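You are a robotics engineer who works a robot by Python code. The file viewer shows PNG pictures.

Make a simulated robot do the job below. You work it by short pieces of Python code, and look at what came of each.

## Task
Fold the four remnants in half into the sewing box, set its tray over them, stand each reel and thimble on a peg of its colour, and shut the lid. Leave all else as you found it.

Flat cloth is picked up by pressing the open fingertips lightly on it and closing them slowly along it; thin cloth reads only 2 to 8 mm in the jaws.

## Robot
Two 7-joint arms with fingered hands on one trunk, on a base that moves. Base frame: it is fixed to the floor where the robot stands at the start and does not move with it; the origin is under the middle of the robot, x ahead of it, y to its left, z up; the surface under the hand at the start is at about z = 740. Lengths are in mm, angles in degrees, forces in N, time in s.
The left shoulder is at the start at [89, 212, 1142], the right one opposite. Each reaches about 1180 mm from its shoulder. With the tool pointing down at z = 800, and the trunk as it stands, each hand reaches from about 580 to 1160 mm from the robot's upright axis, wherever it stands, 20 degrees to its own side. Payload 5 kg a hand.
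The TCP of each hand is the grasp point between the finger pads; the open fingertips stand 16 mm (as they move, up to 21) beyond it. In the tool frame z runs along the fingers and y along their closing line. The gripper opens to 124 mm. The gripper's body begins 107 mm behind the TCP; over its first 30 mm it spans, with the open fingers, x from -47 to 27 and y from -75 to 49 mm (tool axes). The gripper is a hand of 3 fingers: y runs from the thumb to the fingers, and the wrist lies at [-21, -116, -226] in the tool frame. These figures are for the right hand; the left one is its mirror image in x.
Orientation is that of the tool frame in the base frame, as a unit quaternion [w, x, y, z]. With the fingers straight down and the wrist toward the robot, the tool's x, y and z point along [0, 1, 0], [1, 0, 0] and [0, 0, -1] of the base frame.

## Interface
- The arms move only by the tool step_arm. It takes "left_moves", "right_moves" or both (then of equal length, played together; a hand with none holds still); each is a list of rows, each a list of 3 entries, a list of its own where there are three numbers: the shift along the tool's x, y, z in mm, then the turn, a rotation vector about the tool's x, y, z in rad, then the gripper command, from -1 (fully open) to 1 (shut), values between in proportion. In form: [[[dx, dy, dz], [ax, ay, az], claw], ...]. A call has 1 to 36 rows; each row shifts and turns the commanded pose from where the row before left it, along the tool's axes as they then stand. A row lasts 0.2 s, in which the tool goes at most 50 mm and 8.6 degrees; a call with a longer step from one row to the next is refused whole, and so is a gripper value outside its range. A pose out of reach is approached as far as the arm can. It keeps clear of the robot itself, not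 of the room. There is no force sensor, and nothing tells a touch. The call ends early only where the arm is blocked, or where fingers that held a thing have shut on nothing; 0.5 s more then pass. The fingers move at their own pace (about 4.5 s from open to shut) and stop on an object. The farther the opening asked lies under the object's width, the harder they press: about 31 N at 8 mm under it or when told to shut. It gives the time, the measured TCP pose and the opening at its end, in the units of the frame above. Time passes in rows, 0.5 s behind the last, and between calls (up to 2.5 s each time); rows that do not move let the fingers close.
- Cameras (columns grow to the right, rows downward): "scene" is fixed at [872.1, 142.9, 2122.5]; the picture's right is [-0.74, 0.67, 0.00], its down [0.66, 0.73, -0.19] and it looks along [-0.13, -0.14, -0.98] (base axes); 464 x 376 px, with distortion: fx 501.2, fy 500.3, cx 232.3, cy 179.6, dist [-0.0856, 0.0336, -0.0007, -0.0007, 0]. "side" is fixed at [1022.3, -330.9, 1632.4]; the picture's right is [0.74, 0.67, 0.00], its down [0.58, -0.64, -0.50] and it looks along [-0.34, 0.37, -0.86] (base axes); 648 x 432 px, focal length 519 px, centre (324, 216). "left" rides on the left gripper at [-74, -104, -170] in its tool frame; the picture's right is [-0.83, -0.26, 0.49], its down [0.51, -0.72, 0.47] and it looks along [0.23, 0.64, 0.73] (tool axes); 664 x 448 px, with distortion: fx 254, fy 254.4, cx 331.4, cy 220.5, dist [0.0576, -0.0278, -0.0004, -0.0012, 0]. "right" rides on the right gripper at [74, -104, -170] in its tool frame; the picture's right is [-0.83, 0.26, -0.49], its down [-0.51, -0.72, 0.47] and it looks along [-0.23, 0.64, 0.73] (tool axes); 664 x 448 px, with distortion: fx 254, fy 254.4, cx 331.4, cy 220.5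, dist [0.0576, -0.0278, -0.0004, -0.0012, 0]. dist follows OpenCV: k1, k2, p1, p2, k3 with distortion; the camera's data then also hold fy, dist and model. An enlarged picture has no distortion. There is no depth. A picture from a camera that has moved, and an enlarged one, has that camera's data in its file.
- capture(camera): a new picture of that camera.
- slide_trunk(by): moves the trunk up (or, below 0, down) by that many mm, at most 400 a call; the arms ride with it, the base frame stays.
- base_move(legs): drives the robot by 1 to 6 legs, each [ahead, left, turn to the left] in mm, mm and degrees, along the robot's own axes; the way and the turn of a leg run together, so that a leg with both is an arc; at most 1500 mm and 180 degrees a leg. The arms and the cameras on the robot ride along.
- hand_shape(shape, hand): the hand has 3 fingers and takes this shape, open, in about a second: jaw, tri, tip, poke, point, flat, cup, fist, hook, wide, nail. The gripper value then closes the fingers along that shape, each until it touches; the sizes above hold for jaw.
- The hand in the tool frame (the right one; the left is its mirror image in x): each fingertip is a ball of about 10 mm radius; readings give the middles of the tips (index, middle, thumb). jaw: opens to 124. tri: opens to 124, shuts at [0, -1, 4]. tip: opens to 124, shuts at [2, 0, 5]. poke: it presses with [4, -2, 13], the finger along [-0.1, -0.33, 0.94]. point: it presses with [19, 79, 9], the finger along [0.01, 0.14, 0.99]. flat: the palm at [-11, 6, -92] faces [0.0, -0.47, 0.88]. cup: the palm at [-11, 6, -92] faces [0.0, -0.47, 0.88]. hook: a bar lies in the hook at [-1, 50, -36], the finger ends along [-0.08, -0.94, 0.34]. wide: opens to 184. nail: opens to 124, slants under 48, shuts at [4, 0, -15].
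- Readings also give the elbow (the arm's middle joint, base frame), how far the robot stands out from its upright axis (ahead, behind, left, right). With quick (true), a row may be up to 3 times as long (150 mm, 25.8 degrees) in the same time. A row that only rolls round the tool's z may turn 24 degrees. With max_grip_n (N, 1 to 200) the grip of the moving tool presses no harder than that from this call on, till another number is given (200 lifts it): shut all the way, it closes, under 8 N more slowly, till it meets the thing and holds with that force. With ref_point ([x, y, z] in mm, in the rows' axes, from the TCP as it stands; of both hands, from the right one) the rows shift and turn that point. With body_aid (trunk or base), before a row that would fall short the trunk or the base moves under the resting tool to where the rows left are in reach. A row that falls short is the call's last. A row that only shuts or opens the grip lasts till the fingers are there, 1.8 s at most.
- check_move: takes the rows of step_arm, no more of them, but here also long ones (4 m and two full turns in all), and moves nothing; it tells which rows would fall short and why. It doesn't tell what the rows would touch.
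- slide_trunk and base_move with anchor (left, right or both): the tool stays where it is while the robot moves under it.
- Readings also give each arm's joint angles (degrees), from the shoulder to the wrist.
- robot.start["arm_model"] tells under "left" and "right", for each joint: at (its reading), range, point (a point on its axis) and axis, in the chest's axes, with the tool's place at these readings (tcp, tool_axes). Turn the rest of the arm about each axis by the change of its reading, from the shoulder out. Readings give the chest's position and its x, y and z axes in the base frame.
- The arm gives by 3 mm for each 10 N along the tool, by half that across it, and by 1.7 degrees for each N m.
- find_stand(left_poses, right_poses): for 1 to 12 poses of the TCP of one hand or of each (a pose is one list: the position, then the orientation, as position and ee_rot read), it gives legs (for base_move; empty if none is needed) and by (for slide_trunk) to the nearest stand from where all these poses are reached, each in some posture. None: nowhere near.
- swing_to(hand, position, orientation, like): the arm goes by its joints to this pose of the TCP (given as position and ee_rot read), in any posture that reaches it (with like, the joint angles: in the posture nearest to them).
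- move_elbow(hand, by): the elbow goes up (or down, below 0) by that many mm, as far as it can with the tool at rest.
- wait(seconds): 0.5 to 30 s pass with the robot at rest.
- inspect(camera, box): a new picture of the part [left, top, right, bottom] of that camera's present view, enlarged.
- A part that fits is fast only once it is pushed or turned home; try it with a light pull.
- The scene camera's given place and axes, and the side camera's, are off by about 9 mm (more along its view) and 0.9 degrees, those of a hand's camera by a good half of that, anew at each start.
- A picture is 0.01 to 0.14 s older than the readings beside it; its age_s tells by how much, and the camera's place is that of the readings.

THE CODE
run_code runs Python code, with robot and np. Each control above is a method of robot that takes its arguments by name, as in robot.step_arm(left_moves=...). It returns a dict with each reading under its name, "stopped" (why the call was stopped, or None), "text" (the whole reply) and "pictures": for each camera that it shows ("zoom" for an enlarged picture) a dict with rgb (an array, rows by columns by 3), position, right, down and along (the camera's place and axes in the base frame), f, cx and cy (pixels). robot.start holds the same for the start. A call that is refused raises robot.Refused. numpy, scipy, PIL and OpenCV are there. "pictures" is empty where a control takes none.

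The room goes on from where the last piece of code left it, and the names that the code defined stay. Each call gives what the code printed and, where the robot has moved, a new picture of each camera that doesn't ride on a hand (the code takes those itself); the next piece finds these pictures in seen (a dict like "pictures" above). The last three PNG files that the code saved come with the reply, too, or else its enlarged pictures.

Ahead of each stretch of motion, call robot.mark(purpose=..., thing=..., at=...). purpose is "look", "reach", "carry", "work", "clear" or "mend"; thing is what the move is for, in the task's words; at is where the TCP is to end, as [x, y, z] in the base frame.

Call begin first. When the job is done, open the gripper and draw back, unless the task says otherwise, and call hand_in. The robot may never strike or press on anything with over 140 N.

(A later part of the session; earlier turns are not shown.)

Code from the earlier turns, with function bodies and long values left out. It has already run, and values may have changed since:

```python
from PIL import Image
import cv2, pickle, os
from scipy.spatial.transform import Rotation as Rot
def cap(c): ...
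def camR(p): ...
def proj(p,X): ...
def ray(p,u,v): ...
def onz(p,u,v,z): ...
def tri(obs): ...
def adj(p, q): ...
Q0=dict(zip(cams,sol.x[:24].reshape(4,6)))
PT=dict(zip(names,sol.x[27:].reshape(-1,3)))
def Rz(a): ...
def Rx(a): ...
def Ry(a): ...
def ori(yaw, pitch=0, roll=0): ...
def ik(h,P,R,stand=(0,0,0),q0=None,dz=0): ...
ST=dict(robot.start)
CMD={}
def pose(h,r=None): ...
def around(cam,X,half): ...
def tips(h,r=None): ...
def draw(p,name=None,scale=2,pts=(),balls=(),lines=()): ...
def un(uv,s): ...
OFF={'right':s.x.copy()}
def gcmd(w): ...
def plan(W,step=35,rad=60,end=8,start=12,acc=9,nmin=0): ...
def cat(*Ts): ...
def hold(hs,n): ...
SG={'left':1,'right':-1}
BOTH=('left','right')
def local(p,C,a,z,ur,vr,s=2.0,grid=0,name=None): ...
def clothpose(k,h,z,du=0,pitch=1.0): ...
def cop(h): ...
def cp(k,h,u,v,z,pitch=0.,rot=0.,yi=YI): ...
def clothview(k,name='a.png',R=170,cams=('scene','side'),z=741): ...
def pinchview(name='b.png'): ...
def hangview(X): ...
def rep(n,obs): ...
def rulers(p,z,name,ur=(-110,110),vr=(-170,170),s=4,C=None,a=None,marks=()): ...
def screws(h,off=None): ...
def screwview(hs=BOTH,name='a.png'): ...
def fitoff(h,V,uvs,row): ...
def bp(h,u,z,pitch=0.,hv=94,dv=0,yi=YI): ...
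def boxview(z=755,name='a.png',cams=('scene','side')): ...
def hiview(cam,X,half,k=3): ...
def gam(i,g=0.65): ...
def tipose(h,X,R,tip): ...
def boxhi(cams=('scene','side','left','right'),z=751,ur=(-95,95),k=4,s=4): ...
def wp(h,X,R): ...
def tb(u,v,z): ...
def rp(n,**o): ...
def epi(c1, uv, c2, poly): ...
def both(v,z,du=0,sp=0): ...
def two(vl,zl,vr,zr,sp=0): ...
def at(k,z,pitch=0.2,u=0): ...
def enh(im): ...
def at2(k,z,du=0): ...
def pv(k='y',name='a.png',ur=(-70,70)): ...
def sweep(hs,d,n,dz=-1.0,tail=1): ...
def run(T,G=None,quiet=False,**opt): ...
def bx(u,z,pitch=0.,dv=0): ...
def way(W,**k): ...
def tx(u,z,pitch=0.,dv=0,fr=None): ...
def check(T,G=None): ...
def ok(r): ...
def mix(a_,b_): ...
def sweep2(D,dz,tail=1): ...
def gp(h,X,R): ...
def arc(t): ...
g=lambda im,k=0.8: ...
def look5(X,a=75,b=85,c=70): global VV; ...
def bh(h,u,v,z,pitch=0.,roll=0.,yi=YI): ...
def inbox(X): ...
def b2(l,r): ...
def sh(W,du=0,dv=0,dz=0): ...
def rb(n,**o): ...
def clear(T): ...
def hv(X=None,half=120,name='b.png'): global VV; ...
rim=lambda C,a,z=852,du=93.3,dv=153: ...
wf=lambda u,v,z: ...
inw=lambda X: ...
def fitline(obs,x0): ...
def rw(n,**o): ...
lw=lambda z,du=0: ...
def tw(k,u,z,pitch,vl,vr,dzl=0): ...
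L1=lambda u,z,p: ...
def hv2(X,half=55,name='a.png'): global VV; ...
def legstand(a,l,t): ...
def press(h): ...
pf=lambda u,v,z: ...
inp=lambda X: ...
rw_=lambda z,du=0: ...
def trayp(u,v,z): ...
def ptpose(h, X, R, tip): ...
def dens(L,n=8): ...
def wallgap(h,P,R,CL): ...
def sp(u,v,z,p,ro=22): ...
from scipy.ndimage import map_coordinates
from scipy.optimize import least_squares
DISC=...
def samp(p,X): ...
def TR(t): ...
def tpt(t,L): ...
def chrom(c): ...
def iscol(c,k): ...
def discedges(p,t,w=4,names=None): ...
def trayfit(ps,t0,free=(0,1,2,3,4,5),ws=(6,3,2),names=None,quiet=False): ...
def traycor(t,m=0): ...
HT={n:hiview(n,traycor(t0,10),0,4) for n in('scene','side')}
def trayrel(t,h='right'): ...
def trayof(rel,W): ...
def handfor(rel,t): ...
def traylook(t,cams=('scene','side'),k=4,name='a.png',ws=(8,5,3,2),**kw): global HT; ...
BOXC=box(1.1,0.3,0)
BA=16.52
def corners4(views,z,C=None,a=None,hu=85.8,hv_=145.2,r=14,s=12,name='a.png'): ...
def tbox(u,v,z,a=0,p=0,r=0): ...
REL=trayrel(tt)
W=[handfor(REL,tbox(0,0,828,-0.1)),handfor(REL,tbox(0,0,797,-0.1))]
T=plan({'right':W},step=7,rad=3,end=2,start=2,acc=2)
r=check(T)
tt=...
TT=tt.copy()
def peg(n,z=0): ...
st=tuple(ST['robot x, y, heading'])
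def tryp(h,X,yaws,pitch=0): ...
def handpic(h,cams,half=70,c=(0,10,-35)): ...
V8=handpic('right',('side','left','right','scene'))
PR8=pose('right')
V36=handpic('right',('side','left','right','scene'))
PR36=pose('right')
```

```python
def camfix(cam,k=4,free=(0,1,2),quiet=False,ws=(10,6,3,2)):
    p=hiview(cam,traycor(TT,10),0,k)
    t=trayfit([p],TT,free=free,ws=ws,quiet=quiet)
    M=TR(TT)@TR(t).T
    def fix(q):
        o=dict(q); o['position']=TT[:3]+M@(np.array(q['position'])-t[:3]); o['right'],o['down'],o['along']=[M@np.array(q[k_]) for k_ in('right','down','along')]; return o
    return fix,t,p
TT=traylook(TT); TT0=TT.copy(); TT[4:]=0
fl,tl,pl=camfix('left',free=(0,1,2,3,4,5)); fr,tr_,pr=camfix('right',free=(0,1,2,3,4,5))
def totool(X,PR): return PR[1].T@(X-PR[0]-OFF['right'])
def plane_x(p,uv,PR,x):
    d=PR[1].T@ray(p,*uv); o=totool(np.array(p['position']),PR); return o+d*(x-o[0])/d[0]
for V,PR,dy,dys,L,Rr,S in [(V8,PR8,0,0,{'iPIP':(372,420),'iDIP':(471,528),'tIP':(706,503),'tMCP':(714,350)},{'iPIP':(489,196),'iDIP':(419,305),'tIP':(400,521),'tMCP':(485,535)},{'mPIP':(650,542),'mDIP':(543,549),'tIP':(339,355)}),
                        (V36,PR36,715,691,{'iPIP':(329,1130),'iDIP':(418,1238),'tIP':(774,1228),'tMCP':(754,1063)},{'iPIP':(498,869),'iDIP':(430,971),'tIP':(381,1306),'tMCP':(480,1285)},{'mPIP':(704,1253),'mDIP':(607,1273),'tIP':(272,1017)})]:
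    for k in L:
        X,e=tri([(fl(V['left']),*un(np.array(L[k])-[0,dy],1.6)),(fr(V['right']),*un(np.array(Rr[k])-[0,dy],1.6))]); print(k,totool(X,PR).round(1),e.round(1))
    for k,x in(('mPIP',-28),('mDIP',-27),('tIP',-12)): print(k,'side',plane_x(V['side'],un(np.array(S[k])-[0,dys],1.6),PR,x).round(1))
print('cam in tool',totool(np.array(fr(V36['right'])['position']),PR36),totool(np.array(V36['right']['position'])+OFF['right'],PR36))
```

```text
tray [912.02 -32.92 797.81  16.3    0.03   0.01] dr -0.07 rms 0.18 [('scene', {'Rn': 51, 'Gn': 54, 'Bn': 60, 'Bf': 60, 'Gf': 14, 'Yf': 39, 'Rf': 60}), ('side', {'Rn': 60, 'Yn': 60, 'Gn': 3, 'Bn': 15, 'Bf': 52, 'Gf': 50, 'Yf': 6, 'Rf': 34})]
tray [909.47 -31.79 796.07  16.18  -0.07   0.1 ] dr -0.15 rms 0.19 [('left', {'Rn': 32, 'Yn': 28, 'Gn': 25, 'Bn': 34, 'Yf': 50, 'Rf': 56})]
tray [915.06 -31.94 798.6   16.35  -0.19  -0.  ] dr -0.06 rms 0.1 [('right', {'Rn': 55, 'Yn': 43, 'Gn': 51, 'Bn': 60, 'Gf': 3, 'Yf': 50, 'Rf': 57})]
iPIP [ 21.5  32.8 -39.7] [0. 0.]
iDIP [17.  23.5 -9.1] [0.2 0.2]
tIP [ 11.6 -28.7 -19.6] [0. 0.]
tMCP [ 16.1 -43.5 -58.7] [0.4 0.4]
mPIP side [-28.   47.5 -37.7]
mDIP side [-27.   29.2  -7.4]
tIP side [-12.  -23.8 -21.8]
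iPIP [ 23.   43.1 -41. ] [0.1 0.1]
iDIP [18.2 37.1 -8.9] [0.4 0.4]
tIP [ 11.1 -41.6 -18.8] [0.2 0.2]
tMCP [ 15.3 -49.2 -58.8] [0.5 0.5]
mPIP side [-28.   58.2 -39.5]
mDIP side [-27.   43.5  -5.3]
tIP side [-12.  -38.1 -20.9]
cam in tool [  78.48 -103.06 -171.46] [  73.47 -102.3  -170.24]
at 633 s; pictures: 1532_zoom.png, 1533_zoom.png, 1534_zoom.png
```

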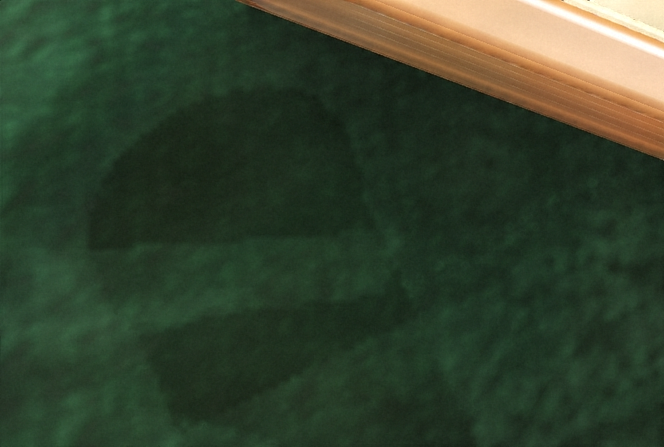

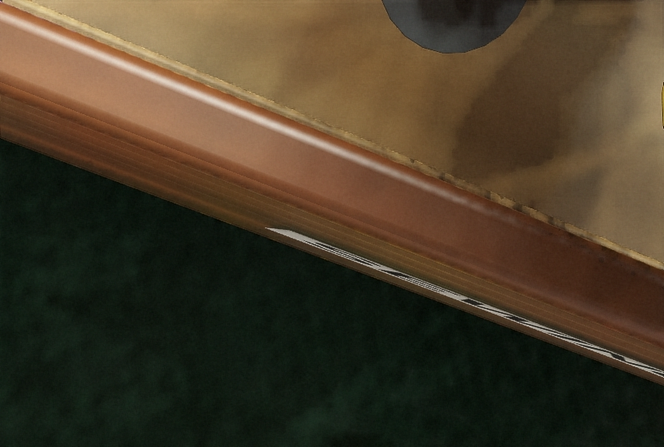

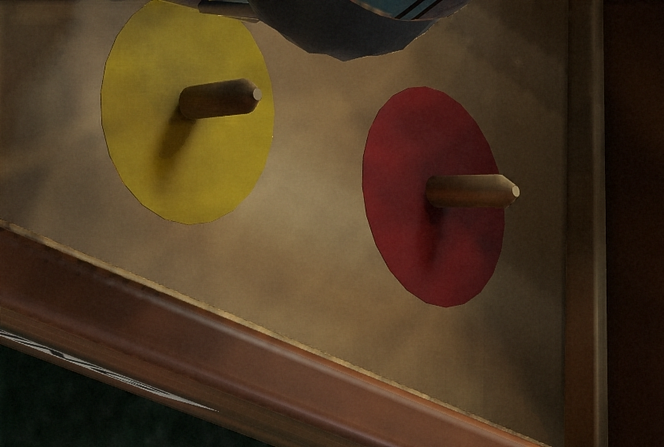

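```python
def fingers(h,gap):
    f=(gap-8)/28.; I=lambda a,b:np.array(a,float)*(1-f)+np.array(b,float)*f
    ch=[[(I((7,12,5),(8.5,27.5,5)),10),(I((7,26,-9),(8,39.6,-9)),10),(I((10,35.3,-40),(11,45.6,-41)),11.5),(np.array([14,36,-88.]),13)],
        [(I((-16,12,4.5),(-16,27.7,5)),10),(I((-16.5,31.7,-7.4),(-16.5,46,-5)),10),(I((-17,50,-38),(-17,60.7,-39.5)),11.5),(np.array([-20,42,-88.]),13)],
        [(I((0,-15.5,3.3),(0,-28.4,2.5)),10),(I((0,-24,-21),(0,-38,-20)),12.5),(I((0,-41,-59),(0,-47,-59)),16),(np.array([0,-45,-100.]),24)]]
    S=[]; a=np.radians(np.arange(0,360,20))
    for c in ch:
        for (p,r),(q,s) in zip(c[:-1],c[1:]):
            for t in np.linspace(0,1,7): S.append(np.r_[p+(q-p)*t,min(r,s) if t<1 else r+(s-r)*0.5])
        for p,r in c[1:3]:
            for sx in(-11.3,0,11.3):
                for an in a: S.append(np.r_[p+[sx,r*np.cos(an),r*np.sin(an)],0])
    for x,y,z,r in[(-22,36,-108,16),(14,32,-108,16),(-24,-20,-135,20),(8,-20,-135,22),(-20,-70,-175,36),(-21,-116,-226,52),(74,-104,-170,24),(40,-112,-190,12)]: S.append([x,y,z,r])
    S=np.array(S)
    if h=='left': S[:,0]*=-1
    return S
def sdbox(X,c,hf): d=np.abs(X-c)-hf; return np.linalg.norm(np.maximum(d,0),axis=1)+np.minimum(d.max(1),0)
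def sdcyl(X,c,r,z0,z1): d=np.c_[np.linalg.norm(X[:,:2]-c[:2],axis=1)-r,np.abs(X[:,2]-(z0+z1)/2)-(z1-z0)/2]; return np.linalg.norm(np.maximum(d,0),axis=1)+np.minimum(d.max(1),0)
def gaps(h,Ptrue,R,gap,skip=(),on={},table=()):
    S=fingers(h,gap); Xw=Ptrue+S[:,:3]@R.T; X=(Xw-np.r_[BOXC[:2],0])@Rz(BA); r=S[:,3]; o={}
    for n,c,hf in[('front',(-89.8,0,796),(4,153,56)),('back',(89.8,0,796),(4,153,56)),('left',(0,149.4,796),(94,4,56)),('right',(0,-149.4,796),(94,4,56)),('handle',(0,0,820),(6.2,34.5,23)),('floor',(0,0,795),(84,143,2.8)),('table',(0,0,700),(2000,2000,40.5))]:
        o[n]=(sdbox(X,np.array(c),np.array(hf))-r).min()
    Y=(X-[97,0,856])@Ry(10.5); o['lid']=(sdbox(Y,np.array([4,0,100]),np.array([5,153,100]))-r).min()
    for n in DISC:
        if n in skip: continue
        g=DISC[n][2]=='g'; rad,top=((9,821) if g else (16,836)) if n in on else ((6,810) if g else (3.3,820))
        o[n]=(sdcyl(Xw,peg(n),rad,797.8,top)-r).min()
    for n in table: o[n]=(sdcyl(Xw,PT[n],9 if n[0]=='T' else 16,740,PT[n][2])-r).min()
    return o
def worst(o,n=3): return [(k,round(float(v),1)) for k,v in sorted(o.items(),key=lambda x:x[1])[:n]]
def AX(h): return np.array([-3.7*(1 if h=='right' else -1),1.0,4.5])
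# grip point (between the tip centres) 6 mm under a reel's top, 13.5 mm over a thimble's base
for h,n,yaws,zg,gap in [('right','Rn',(30,40,45,50,60),830,36),('right','Bf',(55,65,75),830,36),('left','Bf',(-30,-40,-50,-60),830,36),('right','Yn',(45,60,75,90),830,36),('right','Gf',(60,70,80,90),811.5,22),('left','Gn',(-60,-70,-80,-90),811.5,22)]:
    print(h,n)
    for y in yaws:
        out=[]
        for pit,ro in[(0,0),(-8,0),(8,0),(0,-10*SG[h]*-1),(0,10*SG[h]*-1)]:
            R=ori(BA+y,pit,ro)
            for drop in range(0,20):
                o=gaps(h,np.r_[peg(n)[:2],zg+drop-abs(pit)*0.37-abs(ro)*0.2]-R@AX(h),R,gap,skip=[n]); o.pop('floor')
                if min(o.values())>=3.5: break
            out.append(((pit,ro),drop,worst(o,1)[0][0]))
        print('  ',y,out)
```

```text
right Rn
   30 [((0, 0), 18, 'front'), ((-8, 0), 11, 'front'), ((8, 0), 19, 'front'), ((0, -10), 19, 'front'), ((0, 10), 17, 'front')]
   40 [((0, 0), 14, 'front'), ((-8, 0), 9, 'front'), ((8, 0), 19, 'front'), ((0, -10), 19, 'front'), ((0, 10), 12, 'front')]
   45 [((0, 0), 12, 'front'), ((-8, 0), 9, 'front'), ((8, 0), 19, 'front'), ((0, -10), 18, 'front'), ((0, 10), 11, 'front')]
   50 [((0, 0), 12, 'front'), ((-8, 0), 6, 'front'), ((8, 0), 19, 'front'), ((0, -10), 17, 'front'), ((0, 10), 12, 'right')]
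   60 [((0, 0), 10, 'right'), ((-8, 0), 5, 'right'), ((8, 0), 19, 'right'), ((0, -10), 13, 'front'), ((0, 10), 15, 'right')]
right Bf
   55 [((0, 0), 19, 'back'), ((-8, 0), 19, 'lid'), ((8, 0), 19, 'back'), ((0, -10), 19, 'back'), ((0, 10), 19, 'lid')]
   65 [((0, 0), 19, 'back'), ((-8, 0), 19, 'back'), ((8, 0), 19, 'right'), ((0, -10), 19, 'back'), ((0, 10), 19, 'back')]
   75 [((0, 0), 12, 'right'), ((-8, 0), 8, 'right'), ((8, 0), 19, 'right'), ((0, -10), 13, 'right'), ((0, 10), 16, 'right')]
left Bf
   -30 [((0, 0), 19, 'lid'), ((-8, 0), 19, 'lid'), ((8, 0), 19, 'lid'), ((0, 10), 19, 'lid'), ((0, -10), 19, 'lid')]
   -40 [((0, 0), 19, 'lid'), ((-8, 0), 19, 'lid'), ((8, 0), 19, 'lid'), ((0, 10), 19, 'lid'), ((0, -10), 19, 'lid')]
   -50 [((0, 0), 19, 'lid'), ((-8, 0), 19, 'back'), ((8, 0), 19, 'back'), ((0, 10), 19, 'right'), ((0, -10), 19, 'lid')]
   -60 [((0, 0), 19, 'back'), ((-8, 0), 19, 'right'), ((8, 0), 19, 'back'), ((0, 10), 19, 'right'), ((0, -10), 19, 'lid')]
right Yn
   45 [((0, 0), 19, 'handle'), ((-8, 0), 19, 'handle'), ((8, 0), 19, 'front'), ((0, -10), 19, 'front'), ((0, 10), 19, 'handle')]
   60 [((0, 0), 17, 'handle'), ((-8, 0), 19, 'handle'), ((8, 0), 19, 'front'), ((0, -10), 17, 'front'), ((0, 10), 19, 'handle')]
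   75 [((0, 0), 0, 'handle'), ((-8, 0), 0, 'handle'), ((8, 0), 0, 'handle'), ((0, -10), 0, 'handle'), ((0, 10), 12, 'handle')]
   90 [((0, 0), 0, 'front'), ((-8, 0), 0, 'front'), ((8, 0), 0, 'front'), ((0, -10), 0, 'front'), ((0, 10), 0, 'handle')]
right Gf
   60 [((0, 0), 19, 'back'), ((-8, 0), 19, 'back'), ((8, 0), 19, 'back'), ((0, -10), 19, 'back'), ((0, 10), 19, 'back')]
   70 [((0, 0), 19, 'back'), ((-8, 0), 19, 'back'), ((8, 0), 19, 'back'), ((0, -10), 19, 'back'), ((0, 10), 19, 'back')]
   80 [((0, 0), 7, 'back'), ((-8, 0), 19, 'back'), ((8, 0), 0, 'back'), ((0, -10), 0, 'back'), ((0, 10), 19, 'lid')]
   90 [((0, 0), 0, 'lid'), ((-8, 0), 0, 'Yf'), ((8, 0), 0, 'back'), ((0, -10), 0, 'handle'), ((0, 10), 19, 'lid')]
left Gn
   -60 [((0, 0), 19, 'handle'), ((-8, 0), 19, 'handle'), ((8, 0), 19, 'handle'), ((0, 10), 19, 'handle'), ((0, -10), 19, 'handle')]
   -70 [((0, 0), 19, 'handle'), ((-8, 0), 19, 'handle'), ((8, 0), 19, 'handle'), ((0, 10), 7, 'front'), ((0, -10), 19, 'handle')]
   -80 [((0, 0), 0, 'handle'), ((-8, 0), 0, 'handle'), ((8, 0), 0, 'handle'), ((0, 10), 0, 'front'), ((0, -10), 9, 'handle')]
   -90 [((0, 0), 0, 'front'), ((-8, 0), 0, 'Yn'), ((8, 0), 0, 'front'), ((0, 10), 0, 'front'), ((0, -10), 0, 'handle')]
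at 633 s; pictures: none, as the robot has not moved
```

```python
print({k:ST[k] for k in ST if 'stand' in k or 'ahead' in k})
QS={'right':[112,40,-75,60,110,-65,-60],'left':[113,5,-82,55,90,-58,-20]}
def need(h,n,y,pit,ro,on={},cl=3.5):
    g=DISC[n][2]=='g'; zg,gap=(811.5,23) if g else (830-abs(pit)*0.37-abs(ro)*0.2,36); R=ori(BA+y,pit,ro)
    for drop in range(0,20):
        P=np.r_[peg(n)[:2],zg+drop]-R@AX(h); o=gaps(h,P,R,gap,skip=[n],on=on); o.pop('floor')
        if min(o.values())>=cl: break
    return drop,P,R,o
for h,n,ys in [('right','Rn',(50,55,60,65,70)),('right','Bf',(70,75,80,85)),('right','Yn',(70,75,80)),('right','Gf',(75,80,85)),('left','Gn',(-75,-80,-85,-90)),('left','Yf',(-70,-75,-80,-85)),('left','Rf',(-70,-75,-80,-85)),('left','Bn',(-50,-55,-60,-65))]:
    print(h,n); out=[]
    for y in ys:
        for pit in (0,-5,-10):
            for ro in (0,5,10):
                ro_=ro*SG[h]; d,P,R,o=need(h,n,y,pit,ro_)
                if d<12: out.append((d+0.35*abs(pit)+0.25*ro+0.03*abs(y),y,pit,ro_,d,worst(o,2),P,R))
    for c in sorted(out,key=lambda x:x[0])[:5]:
        m=[ik(h,c[6]+[0,0,dz],c[7],s,q0=QS[h]) for s in(st,legstand(60,0,0)) for dz in(0,70)]
        print('   ',c[1:6],[(round(x[1]),round(x[2])) for x in m])
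```

```text
{'stands out': [1020.0, 290.0, 550.0, 600.0]}
right Rn
    (55, -10, 0, 0, [('front', 4.5), ('right', 4.8)]) [(0, 43), (0, 39), (0, 45), (0, 41)]
    (60, -10, -5, 0, [('right', 4.1), ('front', 4.8)]) [(0, 45), (0, 41), (0, 47), (0, 43)]
    (60, -10, 0, 2, [('right', 3.6), ('front', 7.1)]) [(0, 41), (0, 37), (0, 44), (0, 39)]
    (55, -5, 0, 5, [('front', 3.8), ('right', 3.8)]) [(0, 45), (0, 41), (0, 48), (0, 43)]
    (65, -10, -10, 1, [('right', 3.7), ('handle', 5.8)]) [(0, 47), (0, 43), (0, 49), (0, 44)]
right Bf
    (75, -10, -5, 5, [('right', 3.6), ('back', 5.0)]) [(0, 20), (0, 23), (0, 38), (0, 34)]
    (85, -10, 0, 6, [('right', 3.6), ('back', 13.0)]) [(20, 7), (18, 7), (0, 29), (0, 26)]
    (75, -10, 0, 7, [('back', 3.7), ('right', 4.1)]) [(10, 7), (9, 7), (0, 33), (0, 30)]
    (80, -10, 0, 7, [('right', 4.0), ('back', 7.8)]) [(15, 7), (14, 7), (0, 31), (0, 28)]
    (80, -10, -5, 6, [('right', 3.5), ('back', 10.5)]) [(0, 8), (0, 15), (0, 36), (0, 32)]
right Yn
    (75, 0, 0, 0, [('handle', 4.3), ('front', 10.2)]) [(0, 39), (0, 37), (0, 42), (0, 39)]
    (80, 0, 0, 0, [('handle', 8.5), ('front', 14.2)]) [(0, 36), (0, 35), (0, 39), (0, 36)]
    (75, 0, -5, 0, [('handle', 5.0), ('front', 8.0)]) [(0, 43), (0, 40), (0, 47), (0, 44)]
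    (80, 0, -5, 0, [('handle', 9.2), ('front', 12.1)]) [(0, 40), (0, 37), (0, 44), (0, 40)]
    (75, -5, 0, 0, [('handle', 4.1), ('front', 10.7)]) [(0, 38), (0, 35), (0, 41), (0, 37)]
right Gf
    (85, 0, 0, 0, [('back', 8.0), ('Yf', 17.3)]) [(18, 7), (14, 7), (0, 30), (0, 28)]
    (80, 0, -5, 0, [('back', 6.1), ('lid', 16.5)]) [(0, 20), (0, 25), (0, 39), (0, 37)]
    (85, 0, -5, 0, [('back', 10.6), ('handle', 16.0)]) [(3, 7), (0, 13), (0, 35), (0, 33)]
    (85, -5, 0, 0, [('back', 7.6), ('Yf', 16.5)]) [(14, 7), (11, 7), (0, 32), (0, 29)]
    (75, 0, -10, 0, [('back', 4.0), ('lid', 14.7)]) [(0, 39), (0, 40), (0, 47), (0, 43)]
left Gn
    (-80, 0, 0, 0, [('handle', 7.0), ('front', 15.4)]) [(0, 25), (0, 25), (0, 31), (0, 31)]
    (-85, 0, 0, 0, [('handle', 11.9), ('front', 15.2)]) [(0, 24), (0, 24), (0, 30), (0, 30)]
    (-90, 0, 0, 0, [('front', 12.5), ('Yn', 16.4)]) [(0, 22), (0, 23), (0, 29), (0, 29)]
    (-75, 0, 5, 0, [('handle', 6.3), ('front', 8.5)]) [(0, 27), (0, 28), (0, 32), (0, 32)]
    (-80, 0, 5, 0, [('handle', 10.2), ('front', 11.6)]) [(0, 27), (0, 27), (0, 32), (0, 32)]
left Yf
    (-80, 0, 0, 0, [('back', 4.6), ('lid', 13.7)]) [(16, 7), (13, 7), (0, 21), (0, 22)]
    (-85, 0, 0, 0, [('back', 9.1), ('lid', 19.1)]) [(23, 7), (20, 7), (0, 19), (0, 20)]
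    (-80, 0, 5, 0, [('back', 5.4), ('lid', 16.9)]) [(3, 7), (0, 7), (0, 23), (0, 24)]
    (-85, 0, 5, 0, [('back', 9.7), ('handle', 19.9)]) [(9, 7), (7, 7), (0, 22), (0, 23)]
    (-80, -5, 0, 0, [('back', 4.2), ('lid', 11.8)]) [(24, 6), (22, 6), (0, 17), (0, 18)]
left Rf
    (-80, -10, 0, 7, [('left', 3.9), ('back', 7.1)]) [(8, 7), (7, 7), (0, 25), (0, 25)]
    (-75, -10, 5, 6, [('left', 3.6), ('back', 5.0)]) [(0, 16), (0, 17), (0, 27), (0, 28)]
    (-85, -10, 0, 7, [('left', 4.0), ('back', 12.5)]) [(13, 7), (12, 7), (0, 24), (0, 24)]
    (-75, -10, 0, 8, [('back', 4.1), ('left', 4.7)]) [(3, 7), (2, 7), (0, 26), (0, 26)]
    (-75, -5, 0, 10, [('left', 4.0), ('back', 5.0)]) [(0, 17), (0, 18), (0, 29), (0, 29)]
left Bn
    (-55, -10, 0, 0, [('left', 4.2), ('front', 5.2)]) [(0, 30), (0, 30), (0, 35), (0, 35)]
    (-60, -10, 10, 0, [('left', 3.9), ('front', 4.0)]) [(0, 30), (0, 30), (0, 35), (0, 35)]
    (-50, -10, 0, 3, [('front', 3.5), ('left', 6.4)]) [(0, 30), (0, 30), (0, 35), (0, 35)]
    (-55, -10, 5, 2, [('front', 3.9), ('left', 5.1)]) [(0, 30), (0, 30), (0, 35), (0, 35)]
    (-60, -10, 5, 2, [('left', 3.5), ('front', 6.1)]) [(0, 30), (0, 30), (0, 35), (0, 35)]
at 633 s; pictures: none, as the robot has not moved
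```

```python
ALL=['B1','B2','Y1','Y2','R1','R2','T1','T2']
def pickpose(h,k,y,pit=0,ro=0,dz=0,X=None):
    R=ori(BA+y,pit,ro); z=754.0 if k[0]=='T' else 772.2-abs(pit)*0.37-abs(ro)*0.2
    X=PT[k] if X is None else X
    return np.r_[X[:2],z+dz]-R@AX(h),R
for h,k,ys,pit,ro,gone in [('right','R2',(10,25,40,55,70),-10,0,[]),('left','T1',(-70,-85,-100,-110),0,0,[]),('right','Y2',(30,50,65,80),0,0,['R2']),('left','B1',(-55,-70),-10,0,['T1']),('right','T2',(20,50,80),0,0,['R2','Y2']),('left','Y1',(-50,-70,-85),0,0,['T1']),('right','B2',(10,30,50,70),-10,-5,['Y1']),('left','R1',(-50,-65,-80),-10,5,['Y2','B2','R2'])]:
    print(h,k)
    for y in ys:
        P,R=pickpose(h,k,y,pit,ro); o=gaps(h,P,R,34 if k[0]=='T' else 44,table=[a for a in ALL if a!=k and a not in gone]); tb=o.pop('table')
        print('   ',y,worst(o,2),round(tb,1),[(round(x[1]),round(x[2])) for x in [ik(h,P+[0,0,dz],R,s,q0=QS[h]) for s in(st,legstand(60,0,0)) for dz in(0,110)]])
p=adj(cap('scene'),Q0['scene'])
for uv in[(207,70),(300,124),(464,222)]:
    X=onz(p,*uv,740); print(X,Rz(st[2]).T@(X-[st[0],st[1],0]))
for uv in[(335,125),(378,152)]:
    for z in(50,150): X=onz(p,*uv,z); print('foot',z,Rz(st[2]).T@(X-[st[0],st[1],0]))
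```

```text
right R2
    10 [('front', -3.6), ('floor', 5.6)] 12.0 [(0, 45), (0, 43), (0, 35), (0, 33)]
    25 [('front', -3.8), ('floor', 5.8)] 12.0 [(0, 47), (0, 45), (0, 38), (0, 36)]
    40 [('front', 1.7), ('floor', 11.6)] 12.0 [(0, 51), (0, 47), (0, 41), (0, 39)]
    55 [('front', 13.0), ('Y2', 18.1)] 12.0 [(0, 52), (0, 45), (0, 44), (0, 42)]
    70 [('Y2', 6.7), ('T2', 14.1)] 12.0 [(0, 47), (0, 40), (0, 48), (0, 41)]
left T1
    -70 [('Y1', 9.2), ('B1', 46.9)] 3.0 [(0, 29), (0, 26), (0, 21), (0, 18)]
    -85 [('Y1', 16.6), ('B1', 56.8)] 3.0 [(0, 33), (0, 30), (0, 25), (0, 22)]
    -100 [('Y1', 23.8), ('B1', 58.6)] 3.0 [(0, 38), (0, 35), (0, 29), (0, 26)]
    -110 [('Y1', 21.6), ('B1', 53.6)] 3.0 [(0, 41), (0, 38), (0, 32), (0, 29)]
right Y2
    30 [('R1', 8.3), ('front', 28.9)] 21.1 [(0, 37), (0, 34), (0, 28), (0, 25)]
    50 [('R1', 8.8), ('front', 39.0)] 21.1 [(0, 43), (0, 40), (0, 34), (0, 31)]
    65 [('R1', 4.6), ('front', 51.9)] 21.1 [(0, 48), (0, 46), (0, 39), (0, 36)]
    80 [('R1', 0.1), ('T2', 64.5)] 21.1 [(0, 48), (0, 42), (0, 44), (0, 41)]
left B1
    -55 [('Y1', 66.2), ('B2', 159.5)] 12.0 [(0, 18), (0, 16), (0, 11), (0, 9)]
    -70 [('Y1', 84.1), ('B2', 176.5)] 12.0 [(0, 20), (0, 18), (0, 13), (0, 11)]
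right T2
    20 [('front', 21.8), ('floor', 31.6)] 3.0 [(0, 44), (0, 41), (0, 35), (0, 32)]
    50 [('front', 32.3), ('floor', 42.1)] 3.0 [(0, 55), (0, 51), (0, 45), (0, 42)]
    80 [('front', 57.7), ('floor', 69.7)] 3.0 [(0, 42), (0, 36), (0, 46), (0, 39)]
left Y1
    -50 [('B2', 30.1), ('R1', 70.6)] 21.1 [(0, 31), (0, 28), (0, 23), (0, 20)]
    -70 [('B2', 47.7), ('R1', 68.1)] 21.1 [(0, 35), (0, 32), (0, 26), (0, 24)]
    -85 [('B2', 59.8), ('R1', 75.4)] 21.1 [(0, 39), (0, 37), (0, 30), (0, 28)]
right B2
    10 [('left', -7.3), ('front', -6.9)] 10.1 [(0, 39), (0, 37), (0, 30), (0, 28)]
    30 [('left', 12.5), ('front', 12.9)] 10.1 [(0, 41), (0, 38), (0, 31), (0, 29)]
    50 [('left', 30.3), ('front', 30.7)] 10.1 [(0, 43), (0, 41), (0, 34), (0, 31)]
    70 [('R1', 28.4), ('left', 44.3)] 10.1 [(0, 47), (0, 45), (0, 37), (0, 35)]
left R1
    -50 [('front', -1.5), ('floor', 8.7)] 10.1 [(0, 32), (0, 33), (0, 34), (0, 35)]
    -65 [('front', 13.5), ('floor', 23.4)] 10.1 [(0, 33), (0, 33), (0, 35), (0, 36)]
    -80 [('front', 32.0), ('floor', 41.8)] 10.1 [(0, 33), (0, 33), (0, 36), (0, 36)]
[ 513.97 -354.41  740.  ] [ 486.37 -498.89  740.  ]
[421.88 -51.53 740.  ] [ 456.51 -183.73  740.  ]
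[267.02 467.17 740.  ] [408.18 355.43 740.  ]
foot 50 [ 131.37 -108.1    50.  ]
foot 150 [ 169.92 -107.08  150.  ]
foot 50 [117.94 109.53  50.  ]
foot 150 [157.13 100.04 150.  ]
at 633 s; pictures: none, as the robot has not moved
```

```python
SV=screwview(BOTH,'a.png')
pR=fl(around('left',PT['R1']-[0,0,19],32)); pB=fl(around('left',PT['B2']-[0,0,19],32))
def circ(c,r,R=np.eye(3),n=48): a=np.linspace(0,2*np.pi,n+1); return np.array(c)+np.c_[r*np.cos(a),r*np.sin(a),0*a]@R.T
Image.fromarray(np.vstack([gam(draw(p,None,1.8,lines=[circ(PT[k],16),circ(PT[k],4),circ(PT[k]-[0,0,38],16)]),0.8) for p,k in((pR,'R1'),(pB,'B2'))])).save('b.png')
pT=around('side',PT['T1']-[0,0,10],20); pT2=around('scene',PT['T1']-[0,0,10],20)
draw(pT,'c.png',1.8,lines=[circ(PT['T1'],5),circ(PT['T1']-[0,0,23],9),circ(PT['T1']-[0,0,5],8.5)])
```

```text
at 633 s; pictures: a.png, b.png, c.png
```

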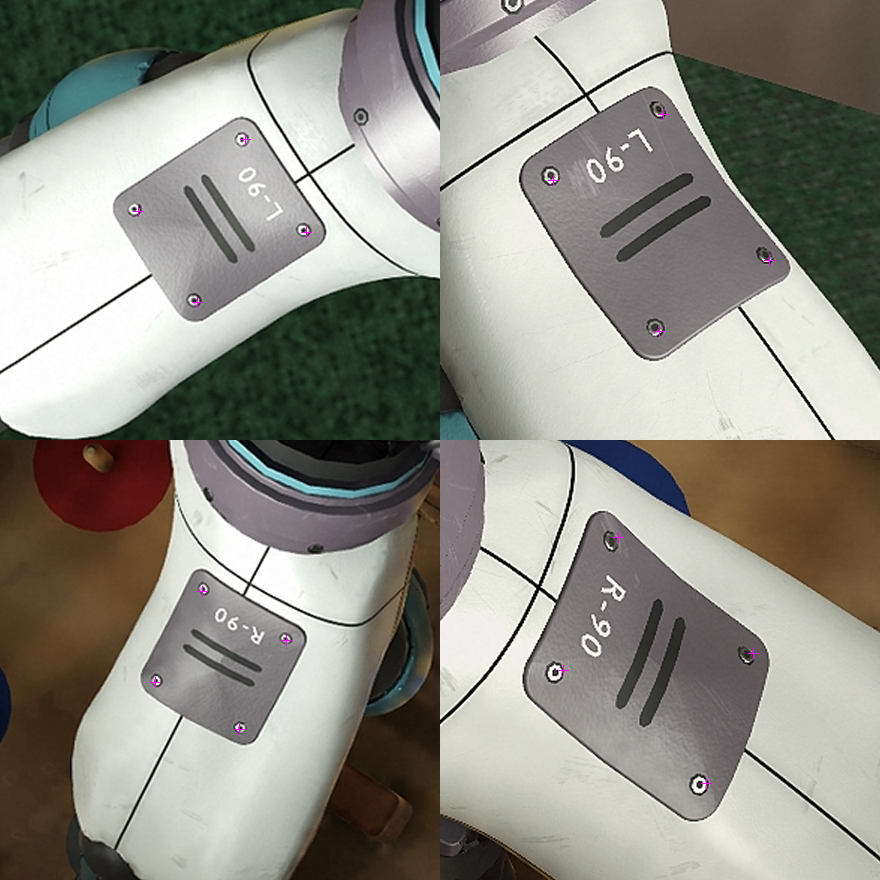

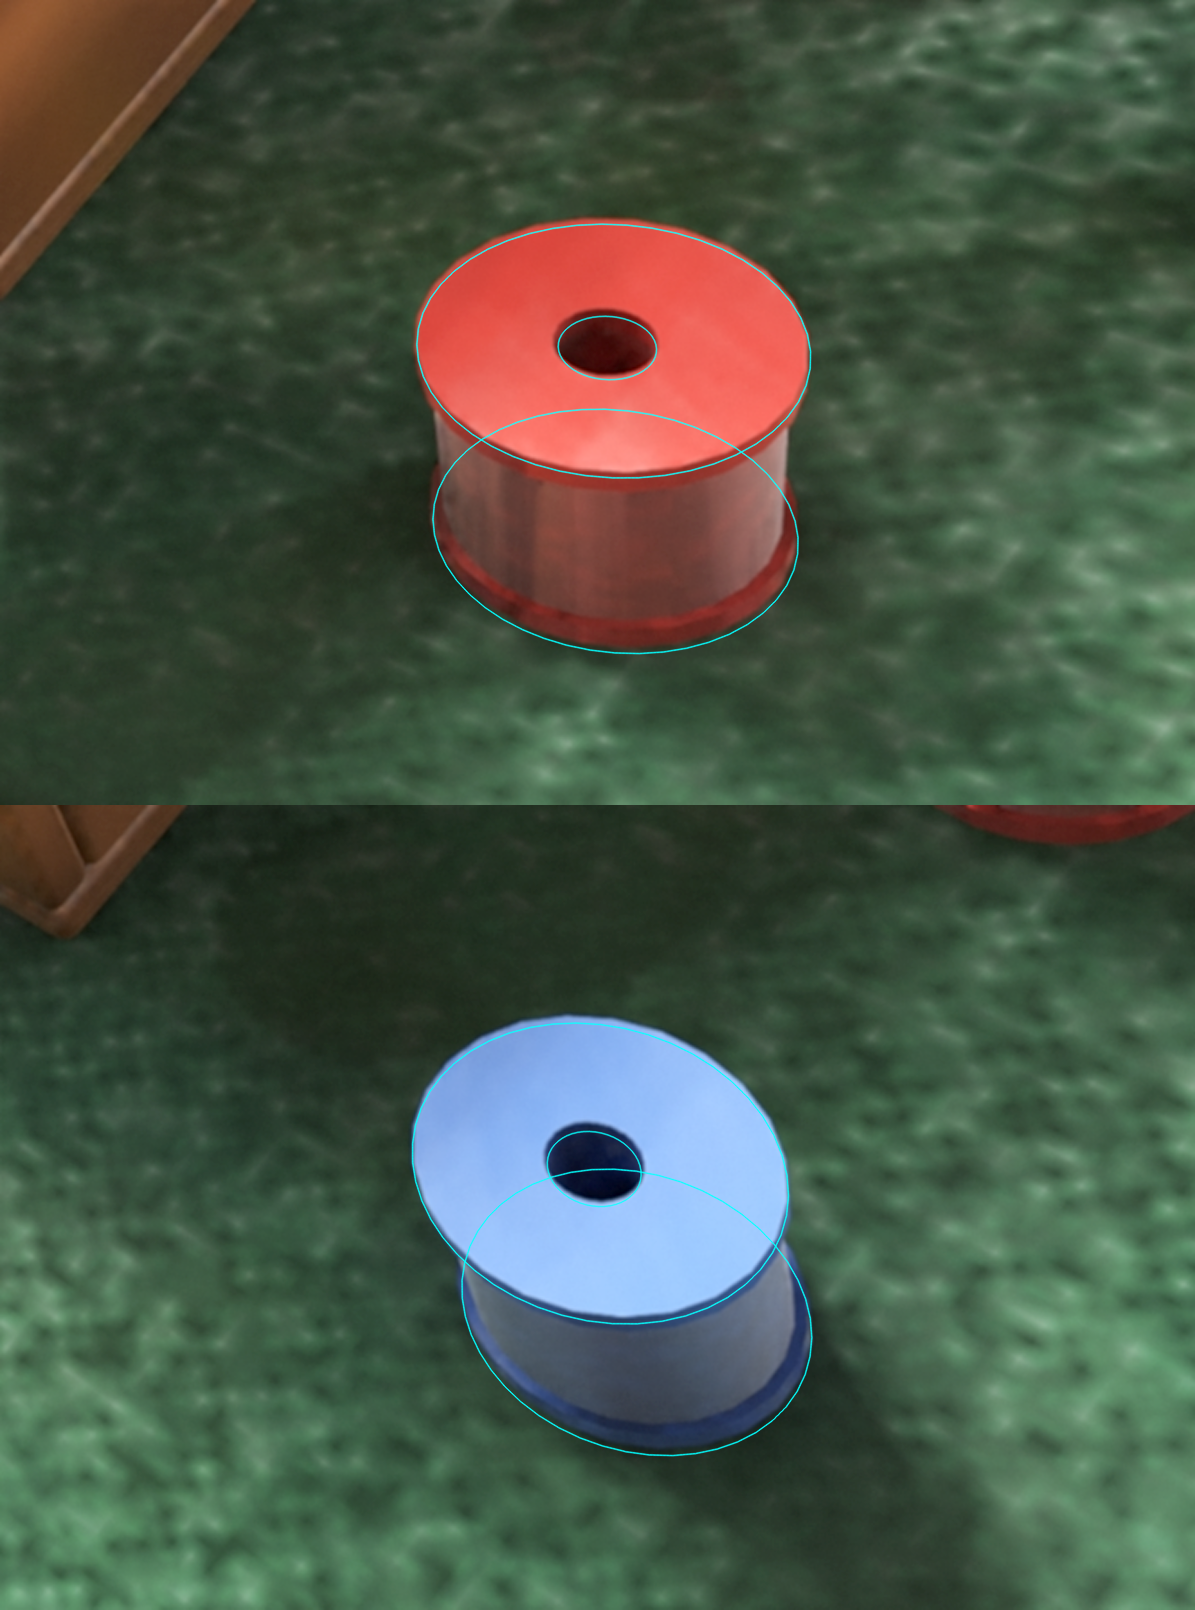

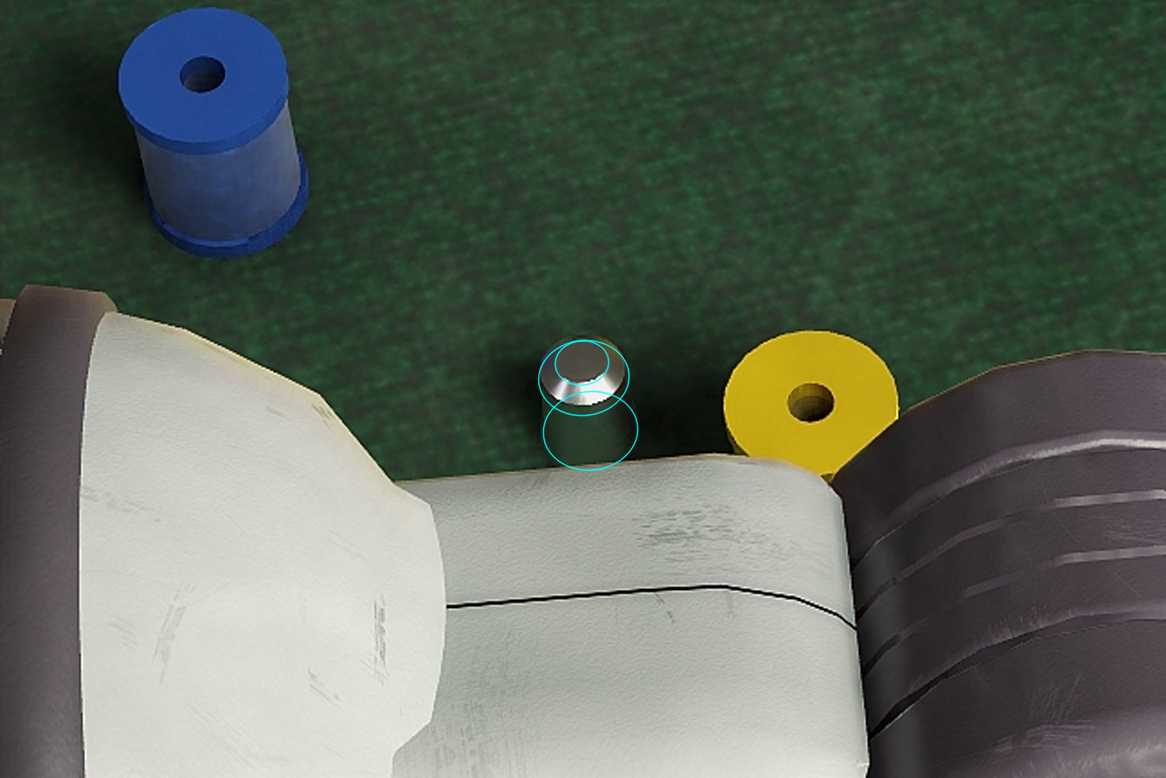

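```python
clk={'left':{'scene':[(135,208),(303,229),(194,299)],'side':[(550,175),(657,108),(765,254)]},'right':{'scene':[(203,589),(285,638),(156,680)],'side':[(610,540),(555,672),(698,784)]}}
MOUNT={}
for row,h in enumerate(BOTH):
    uvs={}
    for j,cam in enumerate(('scene','side')):
        pr_=(proj(SV[h,cam],screws(h))+0.5)*1.5-0.5-SV[h,cam,'o']+[440*j,440*row]
        uvs[cam]={int(np.argmin(np.linalg.norm(pr_-c,axis=1))):c for c in clk[h][cam]}
    o=fitoff(h,SV,uvs,row); P,R=pose(h); raw=cap(h); ptrue=(fl if h=='left' else fr)(adj(raw,Q0[h]))
    # the correction, in the raw camera's own axes, that makes it agree with the told tool frame
    Rr=camR(raw); q=np.r_[Rr@(np.array(ptrue['position'])-o-np.array(raw['position'])),np.degrees(Rot.from_matrix(Rr@camR(ptrue).T).as_rotvec())]
    MOUNT[h]=q; print(h,q,'old',Q0[h])
def tcam(h,X,half,k=None):
    """enlarged hand-camera picture round X, its camera in the told tool's frame"""
    old=Q0[h]; Q0[h]=MOUNT[h]
    try: p=around(h,X,half) if k is None else hiview(h,X,0,k)
    finally: Q0[h]=old
    return p
ims=[]
for h in BOTH:
    p=tcam(h,tips(h).mean(0),45); ims.append(gam(draw(p,None,1.6,balls=[(x,10) for x in tips(h)]),0.7))
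Image.fromarray(np.vstack(ims)).save('a.png')
def edgepts(p,curves,wpx):
    im=cv2.GaussianBlur(np.sqrt(np.asarray(p['rgb']).astype(np.float32))*16,(0,0),1.0); out=[]
    d=np.arange(-wpx,wpx+0.01,0.5)
    for ci,C in enumerate(curves):
        uv=proj(p,C); tg=np.gradient(uv,axis=0); nr=np.c_[-tg[:,1],tg[:,0]]; nr/=np.linalg.norm(nr,axis=1)[:,None]+1e-9
        S=uv[:,None]+nr[:,None]*d[None,:,None]
        c=np.stack([map_coordinates(im[...,k],[S[...,1],S[...,0]],order=1,cval=np.nan) for k in range(3)],-1)
        g=np.linalg.norm(c[:,2:]-c[:,:-2],axis=-1)
        for i in range(len(C)):
            if np.isnan(g[i]).any(): continue
            j=int(np.argmax(g[i]*(1-0.3*(d[1:-1]/wpx)**2)))
            if 0<j<g.shape[1]-1 and g[i,j]>4:
                a,b,c_=g[i,j-1:j+2]; den=a-2*b+c_; f=np.clip(0.5*(a-c_)/den,-1,1) if abs(den)>1e-6 else 0
                out.append((ci,i,uv[i]+nr[i]*(d[j+1]+0.5*f),nr[i],g[i,j]))
    return out
def occluded(p,X,S):
    """points X hidden by spheres S (x,y,z,r)"""
    if S is None: return np.zeros(len(X),bool)
    o=np.array(p['position']); D=X-o; L=np.linalg.norm(D,axis=1); D=D/L[:,None]; Q=S[:,:3]-o; t=D@Q.T
    return (((Q**2).sum(1)[None]-t**2<(S[:,3]+1.5)**2)&(t<L[:,None]+3)).any(1)
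def arcs(kind,x,campos):
    """x: centre of the top, tilts about x and y (deg)"""
    R=Ry(x[4])@Rx(x[3]); c=np.array(x[:3]); v=R.T@(campos-c); a0=np.arctan2(v[1],v[0])
    def arc(r,z,lo,hi,n): a=a0+np.radians(np.linspace(lo,hi,n)); return c+np.c_[r*np.cos(a),r*np.sin(a),np.full(n,z)]@R.T
    def ln(r,s,z0,z1,n=14): a=a0+s*np.arccos(min(1,r/max(np.hypot(v[0],v[1]),r))); return c+np.c_[np.full(n,r*np.cos(a)),np.full(n,r*np.sin(a)),np.linspace(z0,z1,n)]@R.T
    if kind=='reel': return [arc(16,0,-180,180,90),arc(4.15,0,-180,180,30),arc(16,-38,-80,80,40),ln(14.6,1,-15,-27),ln(14.6,-1,-15,-27)]
    return [arc(5,0,-180,180,36),arc(8.3,-3.4,-75,75,24),arc(8.5,-22.6,-75,75,24),ln(8.4,1,-5,-21),ln(8.4,-1,-5,-21)]
def objfit(ps,kind,x0,free=(0,1,2),ws=(4,2.5,1.2,0.7),S=None,prior=None,quiet=False):
    x=np.array(x0,float); free=list(free)
    for w in ws:
        E=[]
        for p in ps:
            cp=np.array(p['position']); cv=arcs(kind,x,cp); sc=p['f']/np.linalg.norm(x[:3]-cp); oc=[occluded(p,c,S) for c in cv]
            E.append((p,sc,[e for e in edgepts(p,cv,max(w*sc,2.5)) if not oc[e[0]][e[1]]]))
        def res(y):
            xx=x.copy(); xx[free]=y; o=[]
            for p,sc,e in E:
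                uv=[proj(p,c) for c in arcs(kind,xx,np.array(p['position']))]
                o+=[(uv[a][i]-m)@n/sc for a,i,m,n,g in e]
            if prior is not None: o+=list((xx-np.array(x0))*prior)
            return np.array(o)
        s=least_squares(res,x[free],loss='cauchy',f_scale=max(0.12,w/8)); x[free]=s.x
    if not quiet: print(kind,x.round(2),'n',len(s.fun),'inl',int((np.abs(s.fun)<0.25).sum()))
    return x
def showfit(p,kind,x,s=1.6,S=None,g=0.7,extra=()):
    cv=arcs(kind,x,np.array(p['position'])); im=gam(draw(p,None,s,lines=list(extra)),g)
    for c in cv:
        for X,o in zip(c,occluded(p,c,S)):
            if not o: u,v=(proj(p,X)+0.5)*s-0.5; cv2.circle(im,(int(u*16),int(v*16)),14,(0,255,255),-1,cv2.LINE_AA,4)
    return im
x=objfit([pR],'reel',np.r_[PT['R1'],0,0]); x2=objfit([pR],'reel',x,free=range(5)); print(PT['R1'])
x3=objfit([pB],'reel',np.r_[PT['B2'],0,0]); x4=objfit([pB],'reel',x3,free=range(5)); print(PT['B2'])
Image.fromarray(np.vstack([showfit(pR,'reel',x2),showfit(pB,'reel',x4)])).save('b.png')
```

```text
left [-0.82  0.86 -0.62] 2.030664098115892
left [-1.32 -3.39  1.66 -0.04  0.39  0.02] old [-0.84  0.91  0.74  0.02  0.37  0.18]
right [-0.87 -5.97 -2.48] 1.4299660977426356
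right [-2.46 -4.99 -1.27 -0.55  0.07 -0.13] old [ 1.   -1.18  1.47 -0.37  0.15 -0.12]
reel [739.34 -12.73 778.43   0.     0.  ] n 187 inl 157
reel [739.26 -12.63 778.61  -0.11  -0.06] n 186 inl 156
[738.81 -12.39 778.2 ]
reel [711.72  68.1  778.31   0.     0.  ] n 186 inl 161
reel [711.65  68.15 778.48  -0.12  -0.08] n 186 inl 161
[711.15  68.61 778.24]
at 633 s; pictures: a.png, b.png
```

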